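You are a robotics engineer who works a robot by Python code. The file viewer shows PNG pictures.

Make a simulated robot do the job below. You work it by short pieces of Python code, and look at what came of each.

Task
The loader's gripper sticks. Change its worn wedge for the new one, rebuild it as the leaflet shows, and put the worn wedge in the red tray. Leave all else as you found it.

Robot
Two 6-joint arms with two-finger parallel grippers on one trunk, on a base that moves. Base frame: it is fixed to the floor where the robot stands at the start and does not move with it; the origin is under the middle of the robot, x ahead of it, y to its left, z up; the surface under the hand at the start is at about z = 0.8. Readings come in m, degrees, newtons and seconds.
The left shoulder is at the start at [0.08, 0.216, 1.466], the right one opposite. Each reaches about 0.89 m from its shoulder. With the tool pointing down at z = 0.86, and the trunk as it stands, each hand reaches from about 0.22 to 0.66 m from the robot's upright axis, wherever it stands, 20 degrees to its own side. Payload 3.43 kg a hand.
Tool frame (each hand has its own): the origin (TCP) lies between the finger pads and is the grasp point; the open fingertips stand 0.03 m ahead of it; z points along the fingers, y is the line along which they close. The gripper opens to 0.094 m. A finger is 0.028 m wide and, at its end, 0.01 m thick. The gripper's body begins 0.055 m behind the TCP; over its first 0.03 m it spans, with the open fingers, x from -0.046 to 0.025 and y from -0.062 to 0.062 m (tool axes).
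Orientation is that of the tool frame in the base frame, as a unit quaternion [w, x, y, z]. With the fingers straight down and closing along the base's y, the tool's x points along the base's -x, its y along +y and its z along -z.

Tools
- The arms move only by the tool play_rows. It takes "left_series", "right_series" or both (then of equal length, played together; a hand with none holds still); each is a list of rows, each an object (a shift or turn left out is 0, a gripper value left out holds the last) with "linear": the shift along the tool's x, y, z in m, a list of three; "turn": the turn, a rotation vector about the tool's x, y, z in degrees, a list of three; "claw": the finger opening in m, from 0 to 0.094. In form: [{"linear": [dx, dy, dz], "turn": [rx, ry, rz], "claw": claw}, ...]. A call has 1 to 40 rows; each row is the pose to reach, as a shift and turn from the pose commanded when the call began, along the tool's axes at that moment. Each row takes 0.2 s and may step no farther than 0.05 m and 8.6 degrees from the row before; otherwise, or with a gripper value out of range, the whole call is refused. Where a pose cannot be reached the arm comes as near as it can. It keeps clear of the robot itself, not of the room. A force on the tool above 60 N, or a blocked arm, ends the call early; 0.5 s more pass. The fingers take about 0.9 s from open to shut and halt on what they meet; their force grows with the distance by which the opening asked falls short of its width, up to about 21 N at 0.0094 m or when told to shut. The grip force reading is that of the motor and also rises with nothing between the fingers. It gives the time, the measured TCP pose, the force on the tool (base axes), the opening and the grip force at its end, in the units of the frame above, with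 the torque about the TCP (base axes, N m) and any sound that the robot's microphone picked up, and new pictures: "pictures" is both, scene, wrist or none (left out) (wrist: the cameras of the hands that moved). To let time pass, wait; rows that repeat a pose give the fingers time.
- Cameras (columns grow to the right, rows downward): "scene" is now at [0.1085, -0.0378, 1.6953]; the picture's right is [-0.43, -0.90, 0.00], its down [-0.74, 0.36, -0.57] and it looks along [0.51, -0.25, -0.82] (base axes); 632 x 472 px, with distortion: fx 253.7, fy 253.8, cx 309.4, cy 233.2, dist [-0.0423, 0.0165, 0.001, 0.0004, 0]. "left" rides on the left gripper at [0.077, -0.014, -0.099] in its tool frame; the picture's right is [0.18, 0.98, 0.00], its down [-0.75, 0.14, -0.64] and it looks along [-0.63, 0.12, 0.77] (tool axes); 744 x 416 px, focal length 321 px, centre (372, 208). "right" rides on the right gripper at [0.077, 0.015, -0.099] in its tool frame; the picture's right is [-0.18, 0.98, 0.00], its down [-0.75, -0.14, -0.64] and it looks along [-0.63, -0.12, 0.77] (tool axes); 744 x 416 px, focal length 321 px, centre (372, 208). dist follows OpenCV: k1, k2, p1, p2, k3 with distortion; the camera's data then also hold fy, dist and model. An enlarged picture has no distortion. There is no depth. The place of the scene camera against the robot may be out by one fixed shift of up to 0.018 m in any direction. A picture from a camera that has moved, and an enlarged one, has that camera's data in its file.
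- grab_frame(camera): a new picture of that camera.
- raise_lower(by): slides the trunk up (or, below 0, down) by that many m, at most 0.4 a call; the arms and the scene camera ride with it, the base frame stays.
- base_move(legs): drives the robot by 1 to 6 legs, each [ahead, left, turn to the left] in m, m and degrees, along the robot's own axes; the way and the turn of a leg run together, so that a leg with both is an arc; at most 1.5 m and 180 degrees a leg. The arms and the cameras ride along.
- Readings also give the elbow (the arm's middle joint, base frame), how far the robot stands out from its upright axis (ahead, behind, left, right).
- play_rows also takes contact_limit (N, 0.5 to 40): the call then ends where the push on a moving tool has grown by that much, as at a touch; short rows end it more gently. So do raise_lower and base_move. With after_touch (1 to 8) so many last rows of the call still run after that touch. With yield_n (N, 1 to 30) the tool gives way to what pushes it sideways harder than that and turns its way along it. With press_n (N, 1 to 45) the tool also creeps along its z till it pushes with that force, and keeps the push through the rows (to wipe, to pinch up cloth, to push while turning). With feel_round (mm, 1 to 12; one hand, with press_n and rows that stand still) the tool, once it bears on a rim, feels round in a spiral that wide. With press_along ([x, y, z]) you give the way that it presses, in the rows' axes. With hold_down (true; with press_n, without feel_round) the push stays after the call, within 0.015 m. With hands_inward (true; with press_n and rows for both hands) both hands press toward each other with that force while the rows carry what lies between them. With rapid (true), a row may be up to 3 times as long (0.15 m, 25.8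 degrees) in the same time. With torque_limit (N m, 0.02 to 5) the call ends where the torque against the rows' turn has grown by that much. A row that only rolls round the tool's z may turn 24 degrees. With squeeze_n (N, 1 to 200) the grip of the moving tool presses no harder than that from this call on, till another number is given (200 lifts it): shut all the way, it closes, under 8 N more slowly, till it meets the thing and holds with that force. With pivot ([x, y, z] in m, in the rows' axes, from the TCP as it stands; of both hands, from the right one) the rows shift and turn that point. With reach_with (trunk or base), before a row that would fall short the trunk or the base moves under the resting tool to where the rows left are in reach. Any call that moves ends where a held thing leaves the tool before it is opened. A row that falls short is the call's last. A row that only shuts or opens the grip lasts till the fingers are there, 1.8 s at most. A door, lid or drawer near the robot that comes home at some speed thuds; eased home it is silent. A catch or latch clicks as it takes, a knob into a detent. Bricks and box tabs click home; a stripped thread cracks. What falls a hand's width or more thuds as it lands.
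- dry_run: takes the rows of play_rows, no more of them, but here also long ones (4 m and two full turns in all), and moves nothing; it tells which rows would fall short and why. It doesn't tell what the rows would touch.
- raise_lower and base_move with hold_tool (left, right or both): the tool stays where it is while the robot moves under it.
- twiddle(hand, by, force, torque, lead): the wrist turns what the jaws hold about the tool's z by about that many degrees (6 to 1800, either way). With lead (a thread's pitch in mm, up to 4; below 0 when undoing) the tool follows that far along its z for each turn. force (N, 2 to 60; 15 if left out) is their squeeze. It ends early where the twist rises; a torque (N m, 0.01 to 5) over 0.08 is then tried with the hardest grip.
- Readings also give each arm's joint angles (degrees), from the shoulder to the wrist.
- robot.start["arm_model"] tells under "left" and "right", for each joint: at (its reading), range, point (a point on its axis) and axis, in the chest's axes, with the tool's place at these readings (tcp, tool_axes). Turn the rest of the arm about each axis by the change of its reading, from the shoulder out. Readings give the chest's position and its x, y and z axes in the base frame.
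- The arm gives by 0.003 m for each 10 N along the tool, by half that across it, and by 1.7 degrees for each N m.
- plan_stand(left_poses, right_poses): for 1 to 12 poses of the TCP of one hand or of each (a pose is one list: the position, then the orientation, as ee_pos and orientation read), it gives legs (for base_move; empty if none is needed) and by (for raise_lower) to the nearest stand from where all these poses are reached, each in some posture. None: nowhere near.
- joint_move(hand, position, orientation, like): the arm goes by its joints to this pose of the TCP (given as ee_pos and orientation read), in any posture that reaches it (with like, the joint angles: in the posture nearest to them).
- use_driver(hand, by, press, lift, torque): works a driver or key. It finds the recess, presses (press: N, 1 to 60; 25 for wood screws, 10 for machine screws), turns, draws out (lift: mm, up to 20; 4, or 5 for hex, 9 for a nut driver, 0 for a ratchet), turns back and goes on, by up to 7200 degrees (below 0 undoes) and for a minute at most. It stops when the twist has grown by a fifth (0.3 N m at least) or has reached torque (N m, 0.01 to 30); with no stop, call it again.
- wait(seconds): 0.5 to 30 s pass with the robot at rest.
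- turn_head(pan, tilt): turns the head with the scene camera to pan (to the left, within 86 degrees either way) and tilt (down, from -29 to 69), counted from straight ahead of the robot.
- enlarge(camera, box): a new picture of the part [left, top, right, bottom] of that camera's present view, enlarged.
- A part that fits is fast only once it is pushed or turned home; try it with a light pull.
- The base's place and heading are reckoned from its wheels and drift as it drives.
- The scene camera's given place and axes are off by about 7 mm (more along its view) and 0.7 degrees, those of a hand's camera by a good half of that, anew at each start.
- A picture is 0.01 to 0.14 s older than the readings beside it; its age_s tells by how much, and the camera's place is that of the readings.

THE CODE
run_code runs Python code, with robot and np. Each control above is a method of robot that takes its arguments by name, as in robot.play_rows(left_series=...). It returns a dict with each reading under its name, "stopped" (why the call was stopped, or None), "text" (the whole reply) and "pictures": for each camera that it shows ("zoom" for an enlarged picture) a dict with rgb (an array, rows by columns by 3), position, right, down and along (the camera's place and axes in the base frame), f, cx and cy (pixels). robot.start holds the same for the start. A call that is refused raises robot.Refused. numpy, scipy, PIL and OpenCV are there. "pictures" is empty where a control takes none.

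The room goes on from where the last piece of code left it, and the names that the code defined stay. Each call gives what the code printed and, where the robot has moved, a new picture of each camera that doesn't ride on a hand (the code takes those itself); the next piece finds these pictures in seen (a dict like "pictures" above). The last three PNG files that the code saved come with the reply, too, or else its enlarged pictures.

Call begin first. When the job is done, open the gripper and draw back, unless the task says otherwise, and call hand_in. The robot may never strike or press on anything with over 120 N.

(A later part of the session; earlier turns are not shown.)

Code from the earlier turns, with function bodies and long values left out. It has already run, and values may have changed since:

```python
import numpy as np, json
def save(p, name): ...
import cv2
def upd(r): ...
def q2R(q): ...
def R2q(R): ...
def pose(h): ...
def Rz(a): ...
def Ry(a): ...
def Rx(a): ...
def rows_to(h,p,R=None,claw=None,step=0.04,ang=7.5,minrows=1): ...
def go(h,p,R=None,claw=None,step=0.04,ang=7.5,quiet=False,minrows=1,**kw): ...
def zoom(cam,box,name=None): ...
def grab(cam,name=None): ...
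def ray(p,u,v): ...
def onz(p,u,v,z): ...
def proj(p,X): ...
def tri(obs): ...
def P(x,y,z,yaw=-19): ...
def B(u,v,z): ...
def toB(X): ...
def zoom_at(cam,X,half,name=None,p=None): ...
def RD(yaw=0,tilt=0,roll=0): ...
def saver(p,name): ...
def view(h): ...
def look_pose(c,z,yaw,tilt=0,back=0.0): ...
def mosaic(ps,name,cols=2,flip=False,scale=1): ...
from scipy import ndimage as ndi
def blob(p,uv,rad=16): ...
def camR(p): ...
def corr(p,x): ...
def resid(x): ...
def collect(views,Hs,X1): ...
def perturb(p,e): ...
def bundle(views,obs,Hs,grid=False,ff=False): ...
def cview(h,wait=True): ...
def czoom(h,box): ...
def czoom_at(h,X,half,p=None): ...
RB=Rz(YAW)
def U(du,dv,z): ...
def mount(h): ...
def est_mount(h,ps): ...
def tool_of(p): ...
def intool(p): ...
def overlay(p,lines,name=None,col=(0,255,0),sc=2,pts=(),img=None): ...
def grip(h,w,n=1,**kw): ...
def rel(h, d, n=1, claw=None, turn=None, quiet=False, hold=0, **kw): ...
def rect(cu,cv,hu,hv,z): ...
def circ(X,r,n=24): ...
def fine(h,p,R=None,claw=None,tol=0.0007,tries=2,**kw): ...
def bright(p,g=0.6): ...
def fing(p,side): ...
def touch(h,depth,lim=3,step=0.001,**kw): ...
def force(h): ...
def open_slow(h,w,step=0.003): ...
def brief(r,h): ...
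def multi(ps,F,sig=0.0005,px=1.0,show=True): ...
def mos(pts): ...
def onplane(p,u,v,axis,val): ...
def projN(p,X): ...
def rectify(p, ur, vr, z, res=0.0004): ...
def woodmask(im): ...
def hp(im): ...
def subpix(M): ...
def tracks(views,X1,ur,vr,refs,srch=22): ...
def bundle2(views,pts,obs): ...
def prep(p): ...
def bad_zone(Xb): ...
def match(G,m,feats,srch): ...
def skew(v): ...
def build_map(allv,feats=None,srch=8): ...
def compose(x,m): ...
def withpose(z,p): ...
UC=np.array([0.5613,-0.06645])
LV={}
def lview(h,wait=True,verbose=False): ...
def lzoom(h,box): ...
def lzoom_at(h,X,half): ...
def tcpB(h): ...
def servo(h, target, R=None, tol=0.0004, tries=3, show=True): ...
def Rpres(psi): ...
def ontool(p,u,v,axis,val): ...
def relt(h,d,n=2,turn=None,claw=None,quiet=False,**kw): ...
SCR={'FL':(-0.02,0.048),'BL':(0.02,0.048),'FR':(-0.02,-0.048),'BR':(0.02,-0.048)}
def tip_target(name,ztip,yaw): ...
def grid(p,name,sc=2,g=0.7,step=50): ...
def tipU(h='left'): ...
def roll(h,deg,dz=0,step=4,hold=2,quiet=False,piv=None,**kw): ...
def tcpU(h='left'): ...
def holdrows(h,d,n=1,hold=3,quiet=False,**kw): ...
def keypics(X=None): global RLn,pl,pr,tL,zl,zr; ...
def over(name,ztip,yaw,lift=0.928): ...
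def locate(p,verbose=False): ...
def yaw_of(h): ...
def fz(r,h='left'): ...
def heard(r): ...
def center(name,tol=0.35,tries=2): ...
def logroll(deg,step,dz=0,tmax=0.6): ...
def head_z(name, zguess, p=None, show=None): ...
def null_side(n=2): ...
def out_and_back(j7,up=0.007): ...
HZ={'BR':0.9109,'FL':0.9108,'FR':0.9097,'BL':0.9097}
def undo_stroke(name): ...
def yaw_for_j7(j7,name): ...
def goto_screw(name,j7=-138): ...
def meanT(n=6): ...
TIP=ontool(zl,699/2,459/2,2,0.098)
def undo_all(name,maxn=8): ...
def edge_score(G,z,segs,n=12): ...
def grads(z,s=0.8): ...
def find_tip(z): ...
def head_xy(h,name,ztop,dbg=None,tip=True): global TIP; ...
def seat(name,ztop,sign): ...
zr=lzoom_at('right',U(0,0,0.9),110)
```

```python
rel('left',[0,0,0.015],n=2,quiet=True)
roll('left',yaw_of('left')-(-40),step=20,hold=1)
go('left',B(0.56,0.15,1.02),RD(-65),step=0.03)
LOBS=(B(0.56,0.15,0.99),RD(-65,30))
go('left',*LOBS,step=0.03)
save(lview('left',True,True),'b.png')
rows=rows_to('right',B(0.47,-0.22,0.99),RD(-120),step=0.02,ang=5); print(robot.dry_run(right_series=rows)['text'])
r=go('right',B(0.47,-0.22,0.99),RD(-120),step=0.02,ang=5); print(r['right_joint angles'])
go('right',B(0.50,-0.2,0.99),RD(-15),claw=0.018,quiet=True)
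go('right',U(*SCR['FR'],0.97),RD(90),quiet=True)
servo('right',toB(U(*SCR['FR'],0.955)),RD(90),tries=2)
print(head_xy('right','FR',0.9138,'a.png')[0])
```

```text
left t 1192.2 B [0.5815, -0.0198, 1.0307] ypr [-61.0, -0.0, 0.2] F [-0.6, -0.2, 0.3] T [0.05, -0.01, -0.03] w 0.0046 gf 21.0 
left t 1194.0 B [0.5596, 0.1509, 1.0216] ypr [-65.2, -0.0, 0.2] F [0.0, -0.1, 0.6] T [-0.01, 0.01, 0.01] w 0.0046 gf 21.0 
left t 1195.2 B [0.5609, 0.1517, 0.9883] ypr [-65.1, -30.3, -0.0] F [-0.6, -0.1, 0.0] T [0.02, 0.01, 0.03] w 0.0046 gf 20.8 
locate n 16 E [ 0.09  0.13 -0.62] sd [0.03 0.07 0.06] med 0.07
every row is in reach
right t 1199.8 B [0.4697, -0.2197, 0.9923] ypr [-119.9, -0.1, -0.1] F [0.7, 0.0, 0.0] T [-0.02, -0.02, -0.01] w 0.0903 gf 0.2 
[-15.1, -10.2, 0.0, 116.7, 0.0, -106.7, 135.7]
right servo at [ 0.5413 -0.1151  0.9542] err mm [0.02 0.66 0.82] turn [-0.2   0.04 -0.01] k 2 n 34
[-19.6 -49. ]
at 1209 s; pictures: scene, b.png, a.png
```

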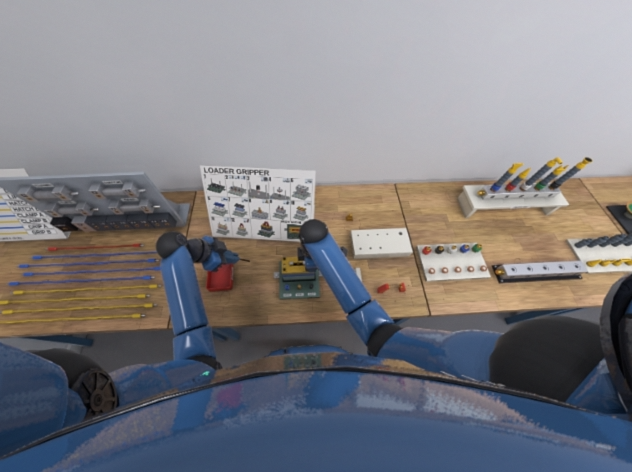

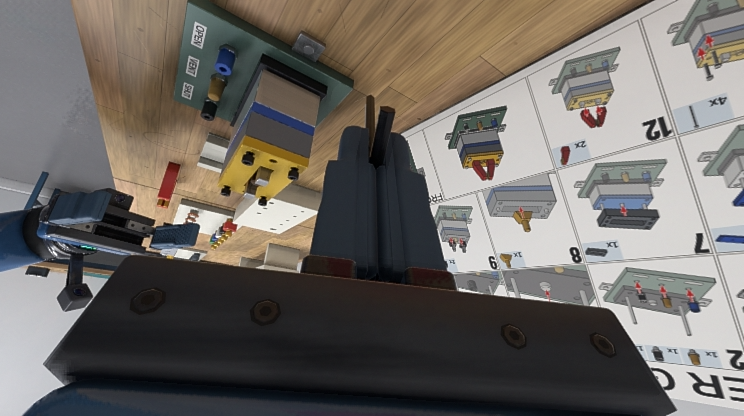

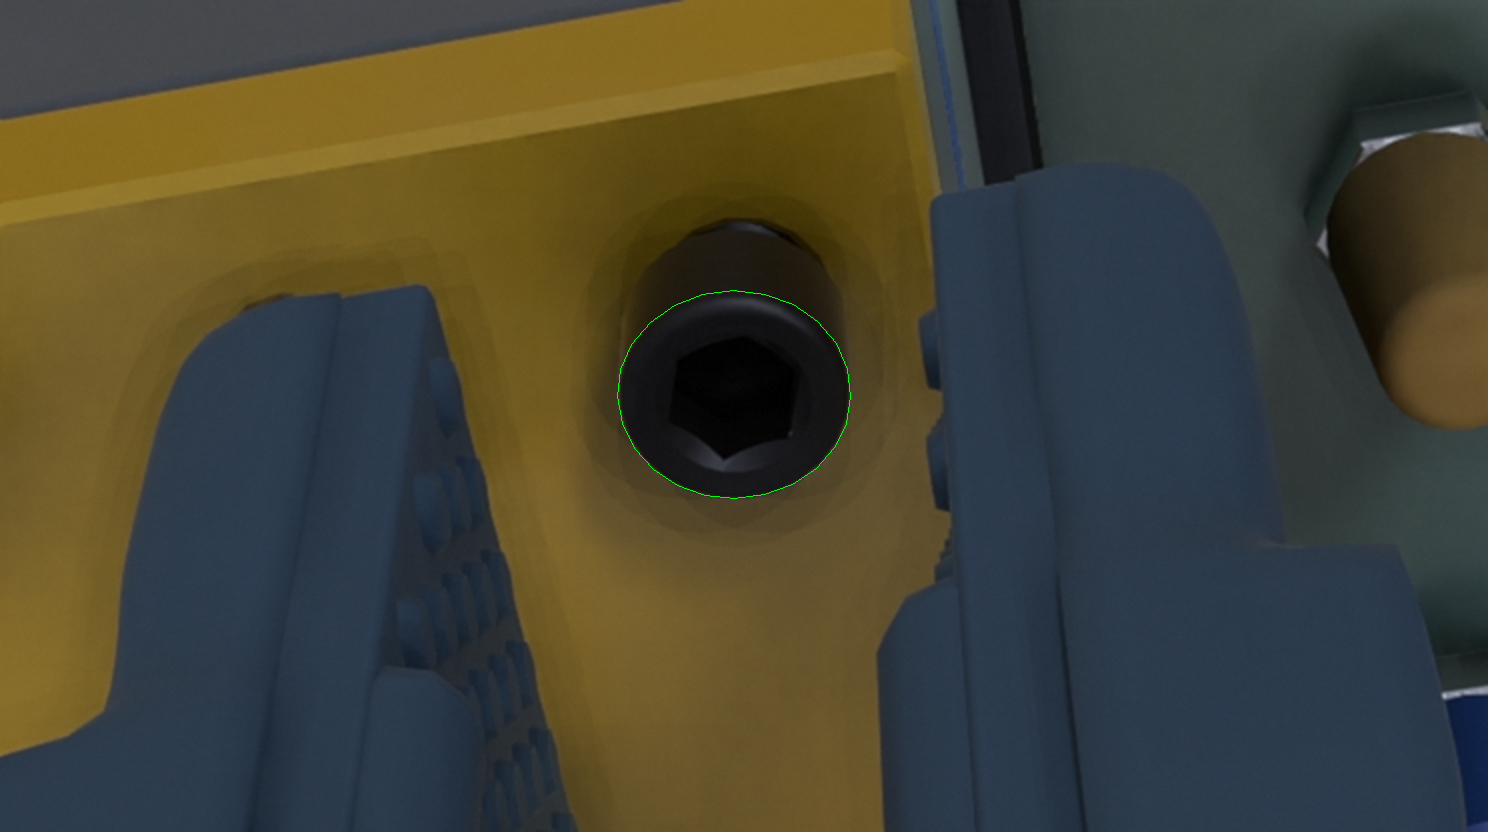

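```python
def grab_screw(name):
    servo('right',toB(U(*SCR[name],0.942)),RD(90),tries=1,show=False)
    servo('right',toB(U(*SCR[name],0.935)),RD(90),tol=0.0005,tries=3)
    r=grip('right',0.0,2); z0=tcpB('right')[2]
    r=rel('right',[0,0,0.008],n=8,contact_limit=5)
    return r
r=grab_screw('FR')
force('right')
lview('left',False); save(lzoom_at('left',U(0,0,0.92),70),'a.png')
```

```text
right servo at [ 0.541  -0.1147  0.935 ] err mm [0.25 0.23 0.05] turn [-0.07  0.1  -0.09] k 1 n 31
right t 1213.8 B [0.5415, -0.1138, 0.9354] ypr [90.0, 0.5, -0.1] F [0.1, -0.1, 0.1] T [0.01, 0.03, -0.02] w 0.009 gf 20.6 
right t 1215.7 B [0.5415, -0.113, 0.9418] ypr [90.0, 0.5, -0.1] F [-0.2, 0.8, -0.3] T [0.02, -0.0, -0.02] w 0.009 gf 20.7 
right t 1216.2 B [0.5416, -0.113, 0.9418] ypr [90.0, 0.5, -0.1] F [-0.0, 0.1, 0.1] T [0.02, -0.02, -0.02] w 0.009 gf 20.7
at 1216 s; pictures: scene, a.png
```

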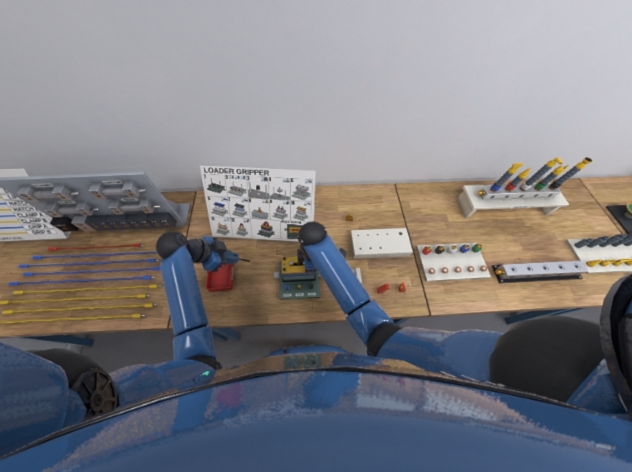

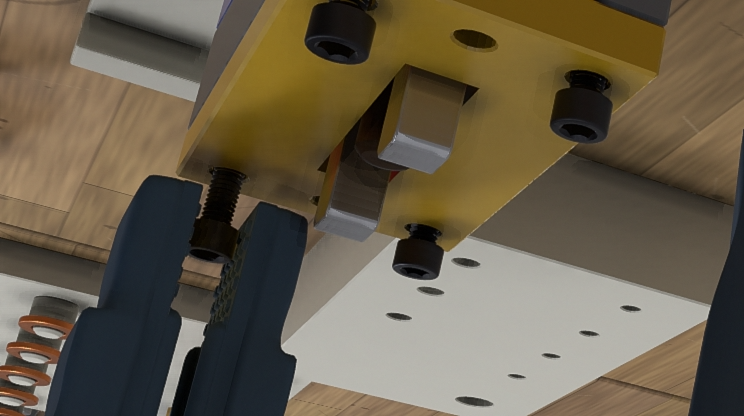

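```python
r=rel('right',[0,0,0.092],n=24,contact_limit=6)
pr=lview('right'); pl=lview('left',False); tR,RR=tool_of(pr); print(toB(tR))
zr=lzoom_at('right',tR+RR@np.array([0,0,0.1]),62); grid(zr,'a.png')
zl=lzoom_at('left',tR+RR@np.array([0,0,0.1]),90); grid(zl,'b.png')
```

```text
right t 1221.5 B [0.5412, -0.1136, 1.0337] ypr [90.0, 0.5, -0.1] F [-0.6, 0.4, -0.2] T [-0.01, 0.01, 0.01] w 0.0089 gf 20.5 
[ 0.54184118 -0.11517854  1.0348127 ]
at 1222 s; pictures: scene, a.png, b.png
```

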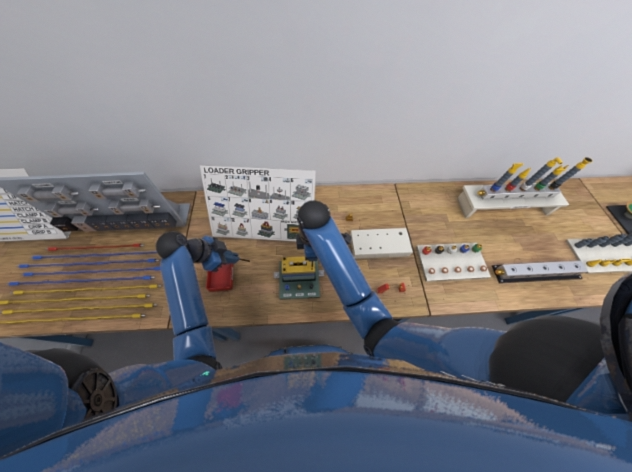

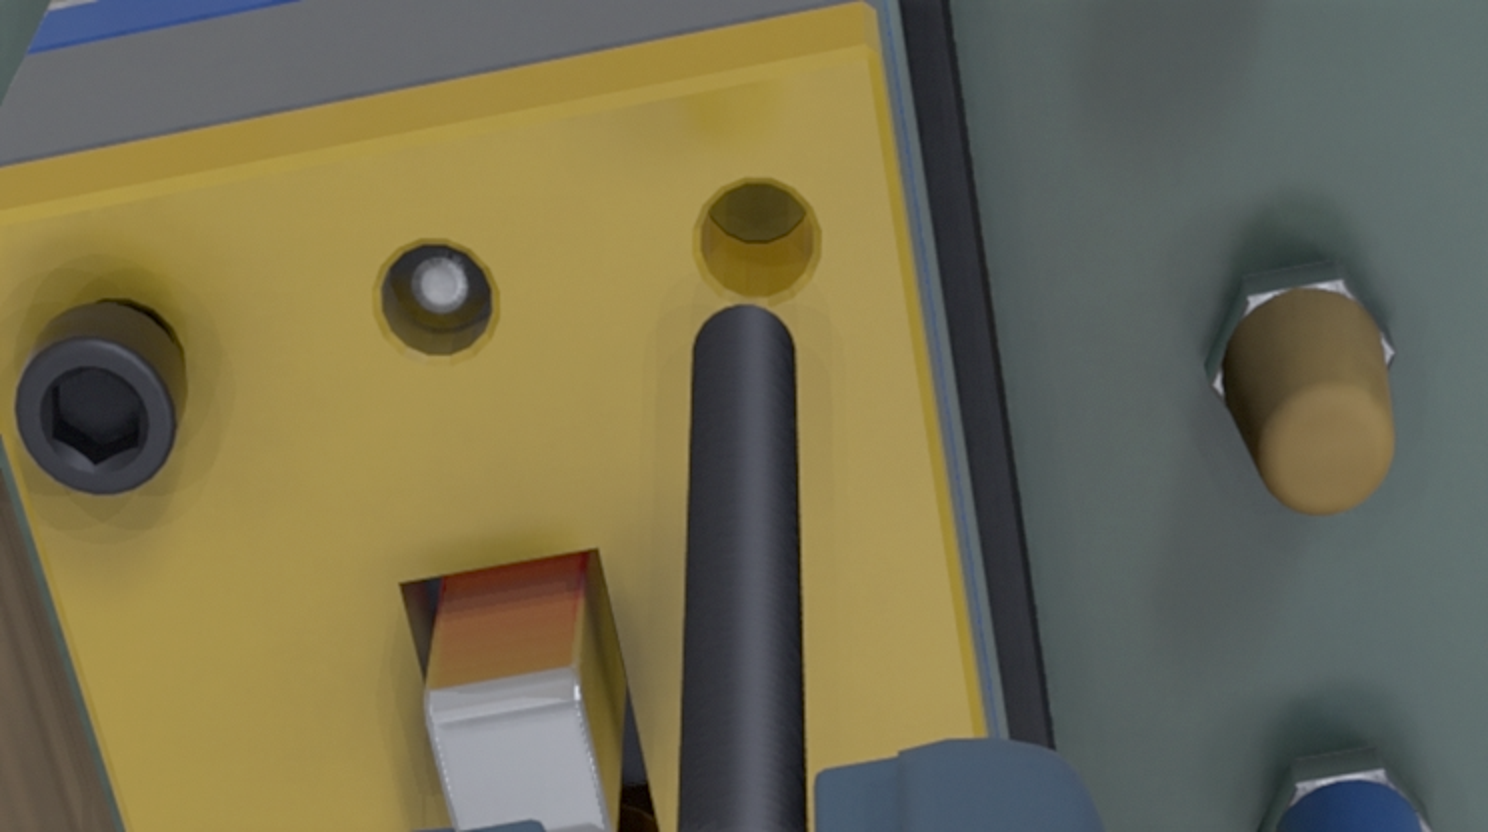

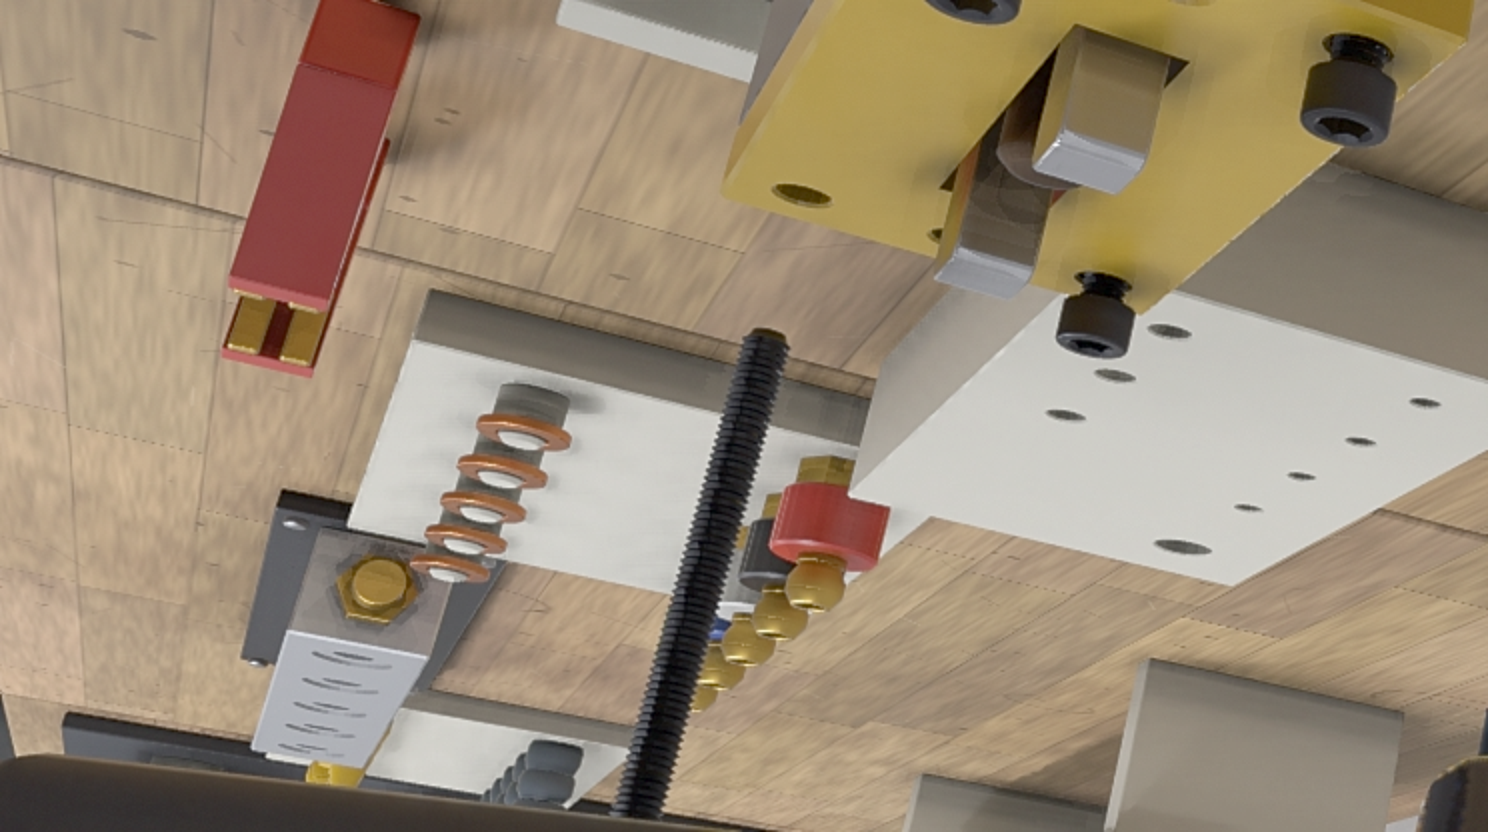

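```python
X,res=tri([(zr,744/2,356/2),(zl,765/2,349/2)]); print(RR.T@(X-tR),res)
X2,_=tri([(zr,744/2,350/2),(zl,767/2,334/2)]); print(RR.T@(X2-tR))
X3,res=tri([(zr,757/2,241/2),(zl,802/2,195/2)]); print((toB(X3)-[*UC,0])*1000,res)
def find_screw_tip(z,zend,guess=(0,0),rng=0.004,dbg=None):
    q=intool(z); g=np.asarray(z['rgb']).astype('f4')
    dark=np.clip((np.percentile(g[...,0],60)*0.62-g[...,0])/20,-1,1)
    dark=np.maximum(dark,np.where((g[...,2]>g[...,0]+3)&(g[...,0]<135),1,-1))
    cs=np.array([[np.cos(a),np.sin(a),0] for a in np.linspace(0,6.283,28)])*0.003
    def pts(x,y): return np.r_[cs+[x,y,zend],cs+[x*0.75,y*0.75,zend-0.021]]
    def sc(x,y):
        m=np.zeros(dark.shape,'uint8'); cv2.fillConvexPoly(m,cv2.convexHull(((projN(q,pts(x,y))-0.5)*16).astype('int32')),1,shift=4)
        ring=cv2.dilate(m,np.ones((7,7),'uint8'))-m; inn=m-cv2.erode(m,np.ones((7,7),'uint8'))
        lim=int(proj(q,[x,y,zend-0.017])[1])
        return (dark*inn)[:lim].sum()/inn[:lim].sum()-(dark*ring)[:lim].sum()/ring[:lim].sum()
    b=max((sc(x,y),x,y) for x in guess[0]+np.arange(-rng,rng+1e-5,0.0004) for y in guess[1]+np.arange(-0.002,0.00201,0.0004))
    b=max((sc(x,y),x,y) for x in b[1]+np.arange(-0.0004,0.00041,0.0001) for y in b[2]+np.arange(-0.0004,0.00041,0.0001))
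    if dbg: overlay(q,[cs+[b[1],b[2],zend]],dbg)
    return np.array([b[1],b[2],zend]),round(b[0],2)
ZE=round(float((RR.T@(X-tR))[2]),4)
print(find_screw_tip(zr,ZE))
BH=[np.array([0.7014,v,0.8403]) for v in (-0.3114,-0.3514,-0.3914,-0.4314)]
go('right',B(0.64,-0.30,1.03),RD(90),step=0.025,quiet=True)
go('right',B(*BH[3])+[0,0,ZE+0.03],RD(90),step=0.025)
servo('right',BH[3]+[0,0,ZE+0.012],RD(90),tries=1)
tR,RR=tool_of(LV['right']); zr=lzoom_at('right',tR+RR@np.array([0,0,0.1]),62)
print(find_screw_tip(zr,ZE,dbg='a.png'), blob(zr,proj(zr,B(*BH[3])),50), proj(zr,B(*BH[3])))
```

```text
[-0.00020152 -0.00023926  0.10948863] [0.0001 0.0001]
[-0.00055558 -0.00014187  0.11139842]
[-19.78533072 -48.17002967 903.89715365] [0.0002 0.0002]
(array([-0.0005, -0.0004,  0.1095]), np.float64(1.41))
right t 1226.1 B [0.7016, -0.4323, 0.9804] ypr [90.0, -0.1, -0.2] F [-0.2, -0.1, -0.3] T [0.03, 0.01, 0.02] w 0.0089 gf 21.0 
right servo at [ 0.7011 -0.4315  0.9619] err mm [ 0.32  0.07 -0.07] turn [-0.23  0.17 -0.05] k 1 n 61
(array([-0.0004, -0.0004,  0.1095]), np.float64(1.43)) None [374.76327213 133.25863004]
at 1228 s; pictures: scene, a.png
```

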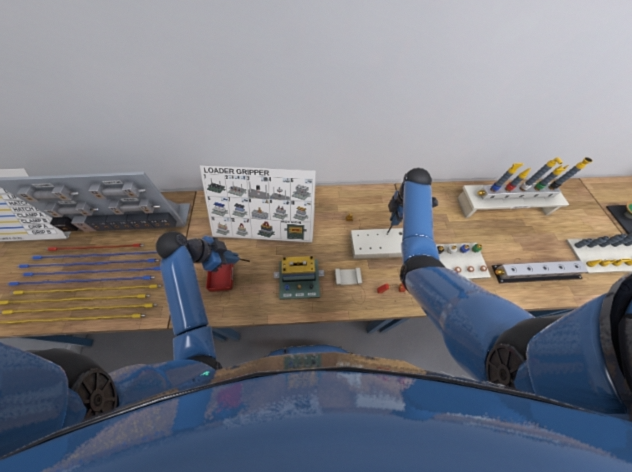

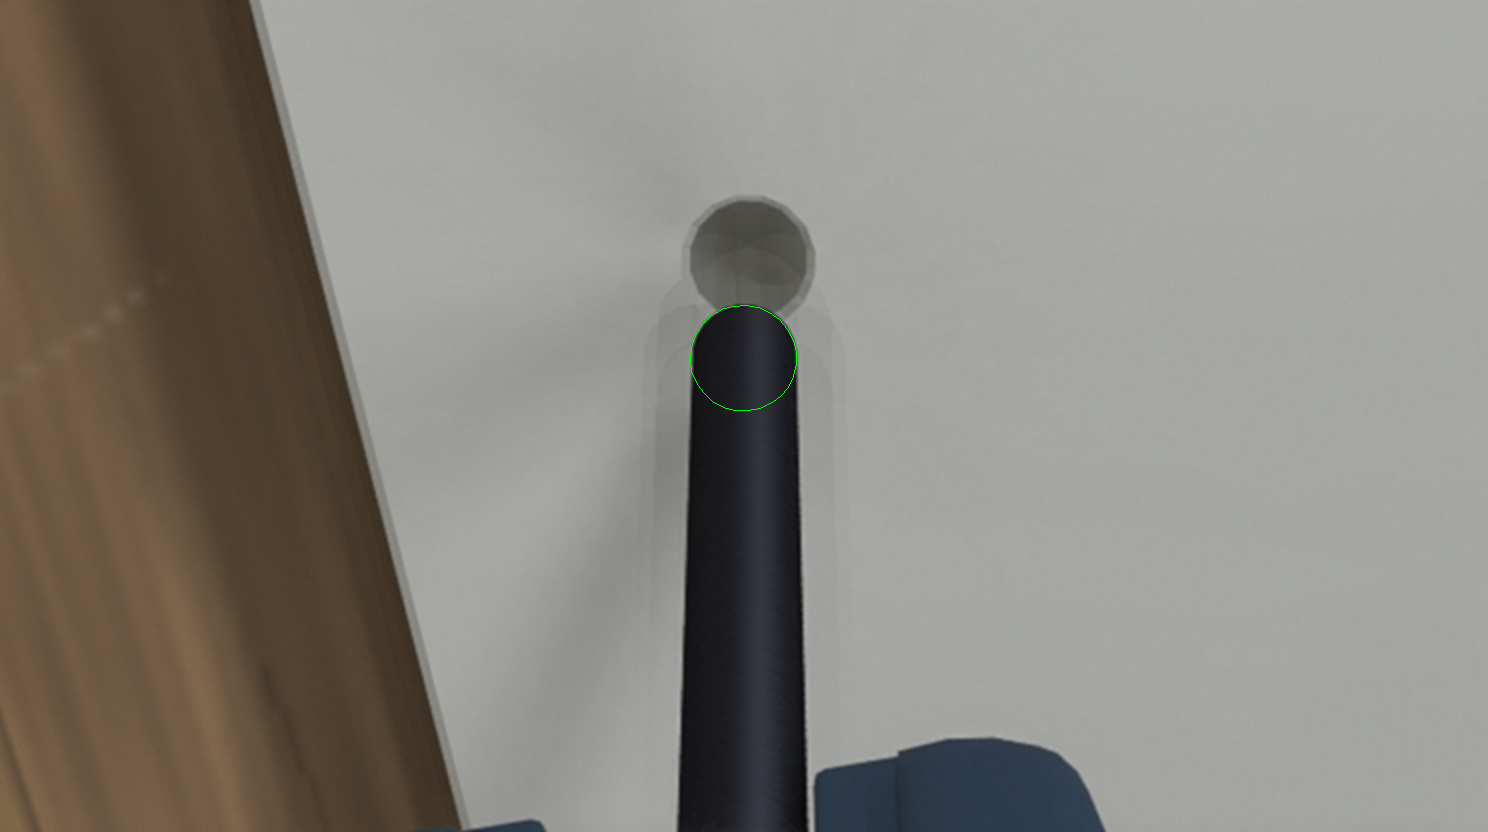

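```python
def insert_screw(hole,depth,lim=2.5,dbg=None):
    # hole: bench coords of the hole's mouth
    servo('right',hole+[0,0,ZE+0.010],RD(90),tries=1,show=False)
    tR,RR=tool_of(LV['right']); zr=lzoom_at('right',tR+RR@np.array([0,0,0.1]),62)
    st,sc_=find_screw_tip(zr,ZE,dbg=dbg); print('tip',np.round(st*1000,1),sc_)
    assert sc_>0.9
    t=toB(B(*hole)+[0,0,0.005]-RR@st)
    servo('right',t,None,tol=0.0005,tries=4)
    r=touch('right',0.012,lim,step=0.001); lview('right'); d=hole[2]-(tcpB('right')[2]-0.1114); print('depth',round(d*1000,1))
    if r['stopped']: return False,d
    # go on, bringing the head over the hole too
    e=hole-tcpB('right')
    r=rel('right',[e[0]*0.5,e[1]*0.5,-(depth-d-0.004)],n=12,contact_limit=4)
    if not r['stopped']: r=touch('right',0.012,lim,step=0.001)
    lview('right'); d=hole[2]-(tcpB('right')[2]-0.1114); print('depth',round(d*1000,1))
    return True,d
print(insert_screw(BH[3]+[0,-0.0003,0],0.03))
force('right')
```

```text
tip [ -0.5  -0.4 109.5] 1.3
right servo at [ 0.7015 -0.4317  0.9549] err mm [ 0.17 -0.12 -0.13] turn [0. 0. 0.] k 1 n 60
right t 1234.1 B [0.7016, -0.4318, 0.9422] ypr [89.8, 0.1, 0.2] F [0.0, 0.8, -0.7] T [0.03, -0.02, 0.0] w 0.0089 gf 21.1 
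depth 8.3
right t 1237.3 B [0.7004, -0.4323, 0.926] ypr [89.8, 0.1, 0.2] F [-0.1, 0.1, -0.6] T [-0.01, -0.0, -0.04] w 0.0089 gf 20.7 
right t 1240.3 B [0.7016, -0.4314, 0.9151] ypr [89.8, 0.2, 0.3] F [0.8, 0.6, 0.9] T [-0.02, 0.05, -0.03] w 0.0089 gf 20.9 STOP stopped in row 12 (right hand): the force on the tool changed by as much as was asked; the commanded pose now 
depth 36.9
(True, np.float64(0.03689609409964678))
right t 1241.4 B [0.7016, -0.4313, 0.9151] ypr [89.8, 0.1, 0.2] F [-0.1, -0.2, 1.1] T [-0.04, 0.02, 0.03] w 0.0089 gf 21.1
at 1241 s; pictures: scene, 2101_zoom.png
```

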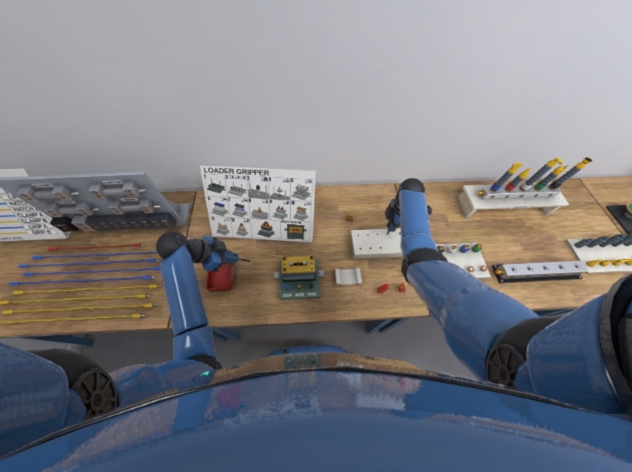

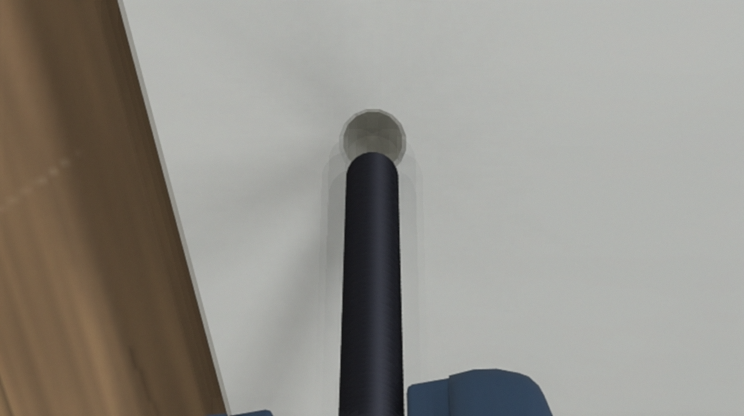

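```python
SPARK={'FR':3}
open_slow('right',0.018); rel('right',[0,0,0.03],n=3,quiet=True)
def move_screw_out(name,k):
    go('right',B(0.66,-0.3,0.975),RD(90),quiet=True)
    go('right',U(*SCR[name],0.965),RD(90),quiet=True)
    r=grab_screw(name)
    if r['stopped'] or not 0.008<r['right_gripper_width']<0.0102: print('grip off'); return False
    r=rel('right',[0,0,0.092],n=24,contact_limit=6)
    if r['stopped']: return False
    go('right',B(0.64,-0.25,1.035),RD(90),step=0.025,quiet=True)
    go('right',B(*BH[k])+[0,0,0.17],RD(90),step=0.025,quiet=True)
    go('right',B(*BH[k])+[0,0,ZE+0.02],RD(90),step=0.025,quiet=True)
    ok,d=insert_screw(BH[k]+[0,-0.0003,0],0.036,dbg='b.png')
    if not ok or d<0.033: return False
    open_slow('right',0.018); rel('right',[0,0,0.03],n=3,quiet=True); SPARK[name]=k
    return True
for name,k in (('BR',2),('FL',1),('BL',0)):
    if not move_screw_out(name,k): print('halt',name); break
save(zoom_at('scene',B(0.62,-0.25,0.85),70),'a.png')
```

```text
right t 1242.5 B [0.7015, -0.431, 0.9153] ypr [89.8, 0.2, 0.3] F [-0.2, -0.0, 0.2] T [-0.0, 0.03, -0.01] w 0.0178 gf 0.0 
right servo at [ 0.5815 -0.1138  0.9345] err mm [-0.23 -0.61  0.49] turn [ 0.16 -0.07 -0.1 ] k 3 n 27
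right t 1253.1 B [0.5825, -0.1137, 0.9356] ypr [89.6, 0.1, 0.1] F [-0.3, -0.2, 0.6] T [-0.02, 0.0, 0.02] w 0.0086 gf 21.0 
right t 1255.2 B [0.5818, -0.1132, 0.9425] ypr [89.6, 0.1, 0.1] F [0.1, -0.7, 0.7] T [-0.01, -0.01, 0.01] w 0.0086 gf 20.7 
right t 1260.4 B [0.5815, -0.1137, 1.0349] ypr [89.6, 0.1, 0.1] F [-0.3, 0.8, -0.6] T [0.0, 0.0, 0.02] w 0.0086 gf 21.2 
tip [ -2.1  -0.8 109.5] 1.16
right servo at [ 0.7009 -0.3934  0.9546] err mm [-0.15  0.01  0.24] turn [0. 0. 0.] k 1 n 63
right t 1269.8 B [0.7007, -0.3923, 0.952] ypr [90.4, 0.2, 0.1] F [0.0, -0.1, 0.6] T [-0.06, 0.06, -0.03] w 0.0086 gf 21.1 STOP stopped in row 5 (right hand): the force on the tool changed by as much as was asked; the commanded pose now l
depth -0.5
halt BR
at 1270 s; pictures: scene, b.png, a.png
```

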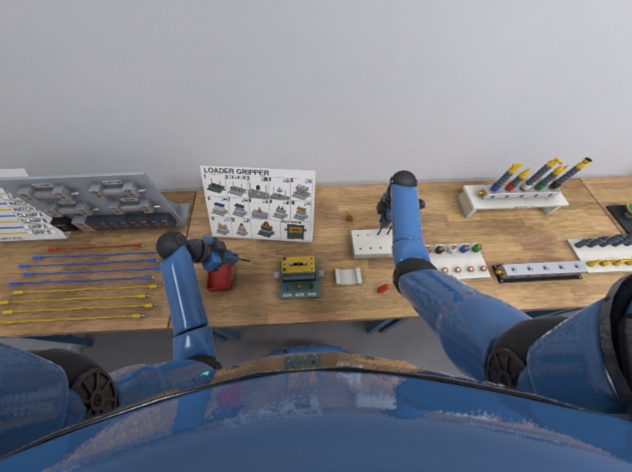

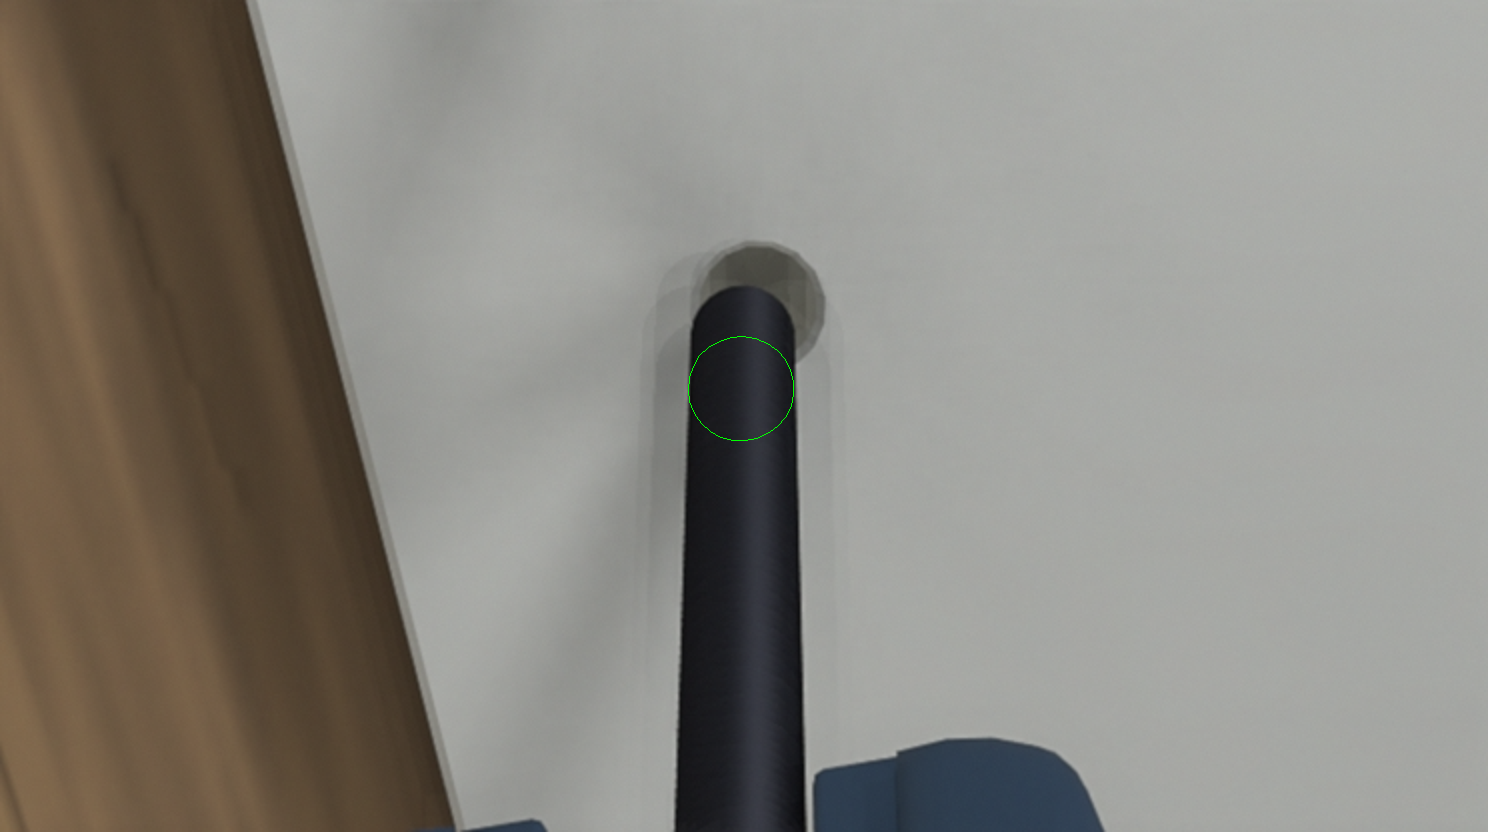

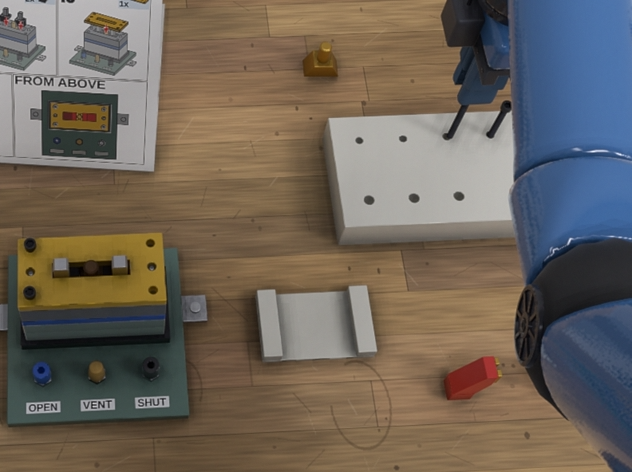

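```python
def find_screw_tip(z,zend,guess=(0,0),rng=0.005,dbg=None):
    q=intool(z); g=cv2.GaussianBlur(np.asarray(z['rgb']).astype('f4'),(0,0),0.7)
    dark=np.where(((g[...,2]>g[...,0]-3)&(g[...,0]<115)&(g[...,1]<g[...,2]+3))|(g.max(2)<48),1.,-1.)
    cs=np.array([[np.cos(a),np.sin(a),0] for a in np.linspace(0,6.283,28)])*0.003
    def pts(x,y): return np.r_[cs+[x,y,zend],cs+[x*0.75,y*0.75,zend-0.021]]
    lim=int(proj(q,[0,0,zend-0.022])[1])
    def sc(x,y):
        m=np.zeros(dark.shape,'uint8'); cv2.fillConvexPoly(m,cv2.convexHull(((projN(q,np.r_[pts(x,y),cs+[x*0.5,y*0.5,zend-0.042]])-0.5)*16).astype('int32')),1,shift=4)
        return (dark*m)[:lim].sum(),m[:lim].sum()
    b=max((sc(x,y),x,y) for x in guess[0]+np.arange(-rng,rng+1e-5,0.0004) for y in guess[1]+np.arange(-0.002,0.00201,0.0004))
    b=max((sc(x,y),x,y) for x in b[1]+np.arange(-0.0004,0.00041,0.0001) for y in b[2]+np.arange(-0.0004,0.00041,0.0001))
    if dbg: overlay(q,[cs+[b[1],b[2],zend]],dbg)
    return np.array([b[1],b[2],zend]),round(b[0][0]/b[0][1],2)
rel('right',[0,0,0.01],n=3)
def insert_screw(hole,depth,lim=2.5,dbg=None):
    servo('right',hole+[0,0,ZE+0.016],RD(90),tries=1,show=False)
    tR,RR=tool_of(LV['right']); zr=lzoom_at('right',tR+RR@np.array([0,0,0.1]),62)
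    st,sc_=find_screw_tip(zr,ZE,dbg=dbg); print('tip',np.round(st*1000,1),sc_)
    assert sc_>0.75
    t=toB(B(*hole)+[0,0,0.005]-RR@st)
    servo('right',t,None,tol=0.0005,tries=4)
    r=touch('right',0.012,lim,step=0.001); lview('right'); d=hole[2]-(tcpB('right')[2]-0.1114); print('depth',round(d*1000,1))
    if r['stopped']: return False,d
    e=hole-tcpB('right')
    r=rel('right',[e[0]*0.5,e[1]*0.5,-(depth-d-0.004)],n=int((depth-d)/0.003),contact_limit=4)
    if not r['stopped']: r=touch('right',0.012,lim,step=0.001)
    lview('right'); d=hole[2]-(tcpB('right')[2]-0.1114); print('depth',round(d*1000,1))
    return True,d
print(insert_screw(BH[2]+[0,-0.0003,0],0.036,dbg='a.png'))
```

```text
right t 1271.4 B [0.7009, -0.3922, 0.9625] ypr [90.4, 0.2, 0.1] F [-0.2, -0.4, 0.6] T [-0.0, -0.02, -0.01] w 0.0086 gf 21.1 
tip [7.000e-01 1.000e-01 1.095e+02] 0.96
right servo at [ 0.7018 -0.3901  0.9556] err mm [-0.05 -0.56 -0.84] turn [0. 0. 0.] k 4 n 60
right t 1281.3 B [0.7019, -0.3888, 0.943] ypr [89.8, 0.3, 0.0] F [0.2, -0.2, -0.8] T [0.05, 0.05, 0.01] w 0.0086 gf 21.0 
depth 8.7
right t 1284.0 B [0.7011, -0.3911, 0.9208] ypr [89.8, 0.3, 0.0] F [-0.6, -0.0, 0.4] T [0.02, -0.02, 0.01] w 0.0086 gf 21.0 
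right t 1286.0 B [0.702, -0.3895, 0.9154] ypr [89.8, 0.1, 0.1] F [-0.1, 0.6, 0.1] T [0.01, 0.04, 0.02] w 0.0086 gf 21.4 STOP stopped in row 8 (right hand): the force on the tool changed by as much as was asked; the commanded pose now l
depth 35.5
(True, np.float64(0.03548999491103233))
at 1287 s; pictures: scene, a.png
```

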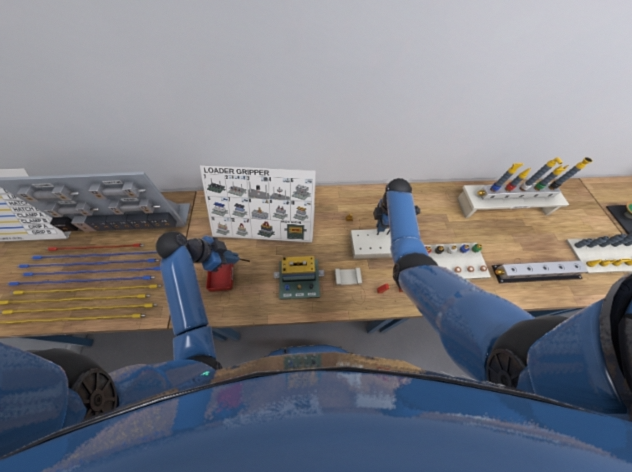

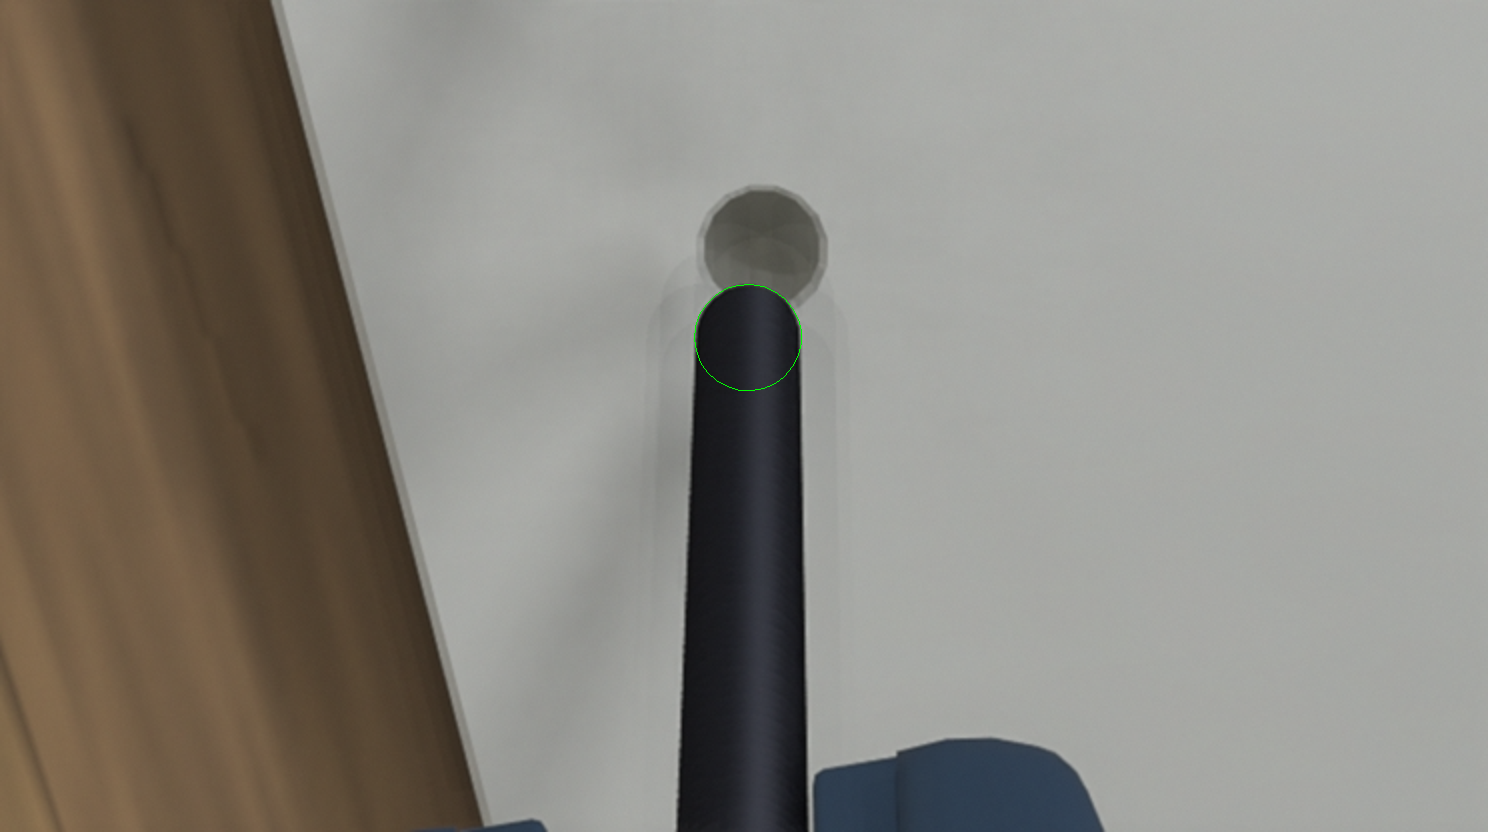

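```python
open_slow('right',0.018); rel('right',[0,0,0.03],n=3,quiet=True); SPARK['BR']=2
for name,k in (('FL',1),('BL',0)):
    if not move_screw_out(name,k): print('halt',name); break
save(zoom_at('scene',B(0.62,-0.25,0.85),70),'a.png')
```

```text
right t 1287.9 B [0.7021, -0.3894, 0.915] ypr [89.8, 0.3, 0.2] F [0.2, 0.0, 0.3] T [0.02, -0.0, -0.01] w 0.0179 gf 0.0 
right servo at [ 0.5416 -0.0187  0.935 ] err mm [-0.29  0.27 -0.02] turn [0.09 0.07 0.17] k 3 n 28
right t 1299.3 B [0.5414, -0.0184, 0.9342] ypr [89.8, 0.1, -0.2] F [-0.2, -0.1, 0.1] T [-0.01, 0.01, -0.01] w 0.0085 gf 21.2 
right t 1301.6 B [0.5419, -0.0176, 0.9418] ypr [89.8, 0.1, -0.2] F [0.9, 1.4, -0.5] T [0.03, 0.0, -0.03] w 0.0085 gf 20.8 
right t 1306.8 B [0.541, -0.0187, 1.0352] ypr [89.8, 0.1, -0.2] F [0.9, 0.0, -0.3] T [0.01, -0.02, 0.02] w 0.0085 gf 21.1 
tip [ -0.3   0.3 109.5] 0.96
right servo at [ 0.7023 -0.3525  0.9546] err mm [-0.31  0.68  0.2 ] turn [0. 0. 0.] k 4 n 64
right t 1321.8 B [0.7027, -0.3513, 0.942] ypr [89.9, -0.0, -0.2] F [-0.5, 0.2, -0.9] T [0.0, 0.02, 0.01] w 0.0085 gf 21.4 
depth 9.1
right t 1324.3 B [0.7022, -0.3506, 0.9197] ypr [89.9, -0.0, -0.2] F [0.1, 0.1, -0.6] T [-0.01, -0.0, 0.02] w 0.0085 gf 21.1 
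right t 1326.1 B [0.7011, -0.3517, 0.9155] ypr [89.9, -0.0, -0.2] F [-0.3, -0.0, 1.4] T [-0.03, 0.01, -0.02] w 0.0085 gf 21.2 STOP stopped in row 6 (right hand): the force on the tool changed by as much as was asked; the commanded pose now l
depth 35.9
right t 1328.1 B [0.7017, -0.3505, 0.9145] ypr [89.8, -0.1, -0.2] F [-0.1, -0.2, 0.4] T [0.0, 0.02, 0.02] w 0.0178 gf 0.0 
right servo at [ 0.581  -0.0182  0.9359] err mm [ 0.25 -0.25 -0.92] turn [-0.07 -0.17  0.12] k 3 n 33
right t 1339.1 B [0.5814, -0.0168, 0.9361] ypr [89.8, -0.2, 0.1] F [0.3, -0.0, -0.1] T [0.01, -0.03, 0.0] w 0.0088 gf 20.5 
right t 1341.0 B [0.5816, -0.0168, 0.9423] ypr [89.8, -0.2, 0.1] F [0.0, -0.1, -0.1] T [0.01, 0.0, -0.02] w 0.0088 gf 20.7 
right t 1346.2 B [0.5822, -0.0169, 1.0364] ypr [89.8, -0.2, 0.1] F [-0.8, 0.8, -0.2] T [0.02, 0.01, 0.01] w 0.0086 gf 21.3 
tip [ 1.500e+00 -1.000e-01  1.095e+02] 0.96
right servo at [ 0.7006 -0.3104  0.9551] err mm [ 0.59  0.   -0.33] turn [0. 0. 0.] k 4 n 51
right t 1360.3 B [0.7005, -0.3099, 0.9432] ypr [89.8, -0.1, -0.1] F [-0.4, -0.4, -0.7] T [0.02, 0.02, -0.01] w 0.0086 gf 20.4 
depth 8.6
right t 1363.0 B [0.7003, -0.311, 0.92] ypr [89.8, -0.1, -0.1] F [-0.2, 0.3, -0.8] T [-0.0, 0.04, -0.01] w 0.0086 gf 21.3 
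right t 1364.8 B [0.7007, -0.3104, 0.9167] ypr [89.8, -0.1, -0.1] F [0.1, -0.4, 0.9] T [-0.03, -0.0, -0.01] w 0.0086 gf 20.9 STOP stopped in row 6 (right hand): the force on the tool changed by as much as was asked; the commanded pose now l
depth 35.2
right t 1366.5 B [0.7009, -0.3102, 0.9162] ypr [89.9, 0.3, -0.1] F [0.0, 0.0, 0.5] T [-0.02, 0.03, 0.02] w 0.0175 gf 0.1
at 1367 s; pictures: scene, b.png, a.png
```

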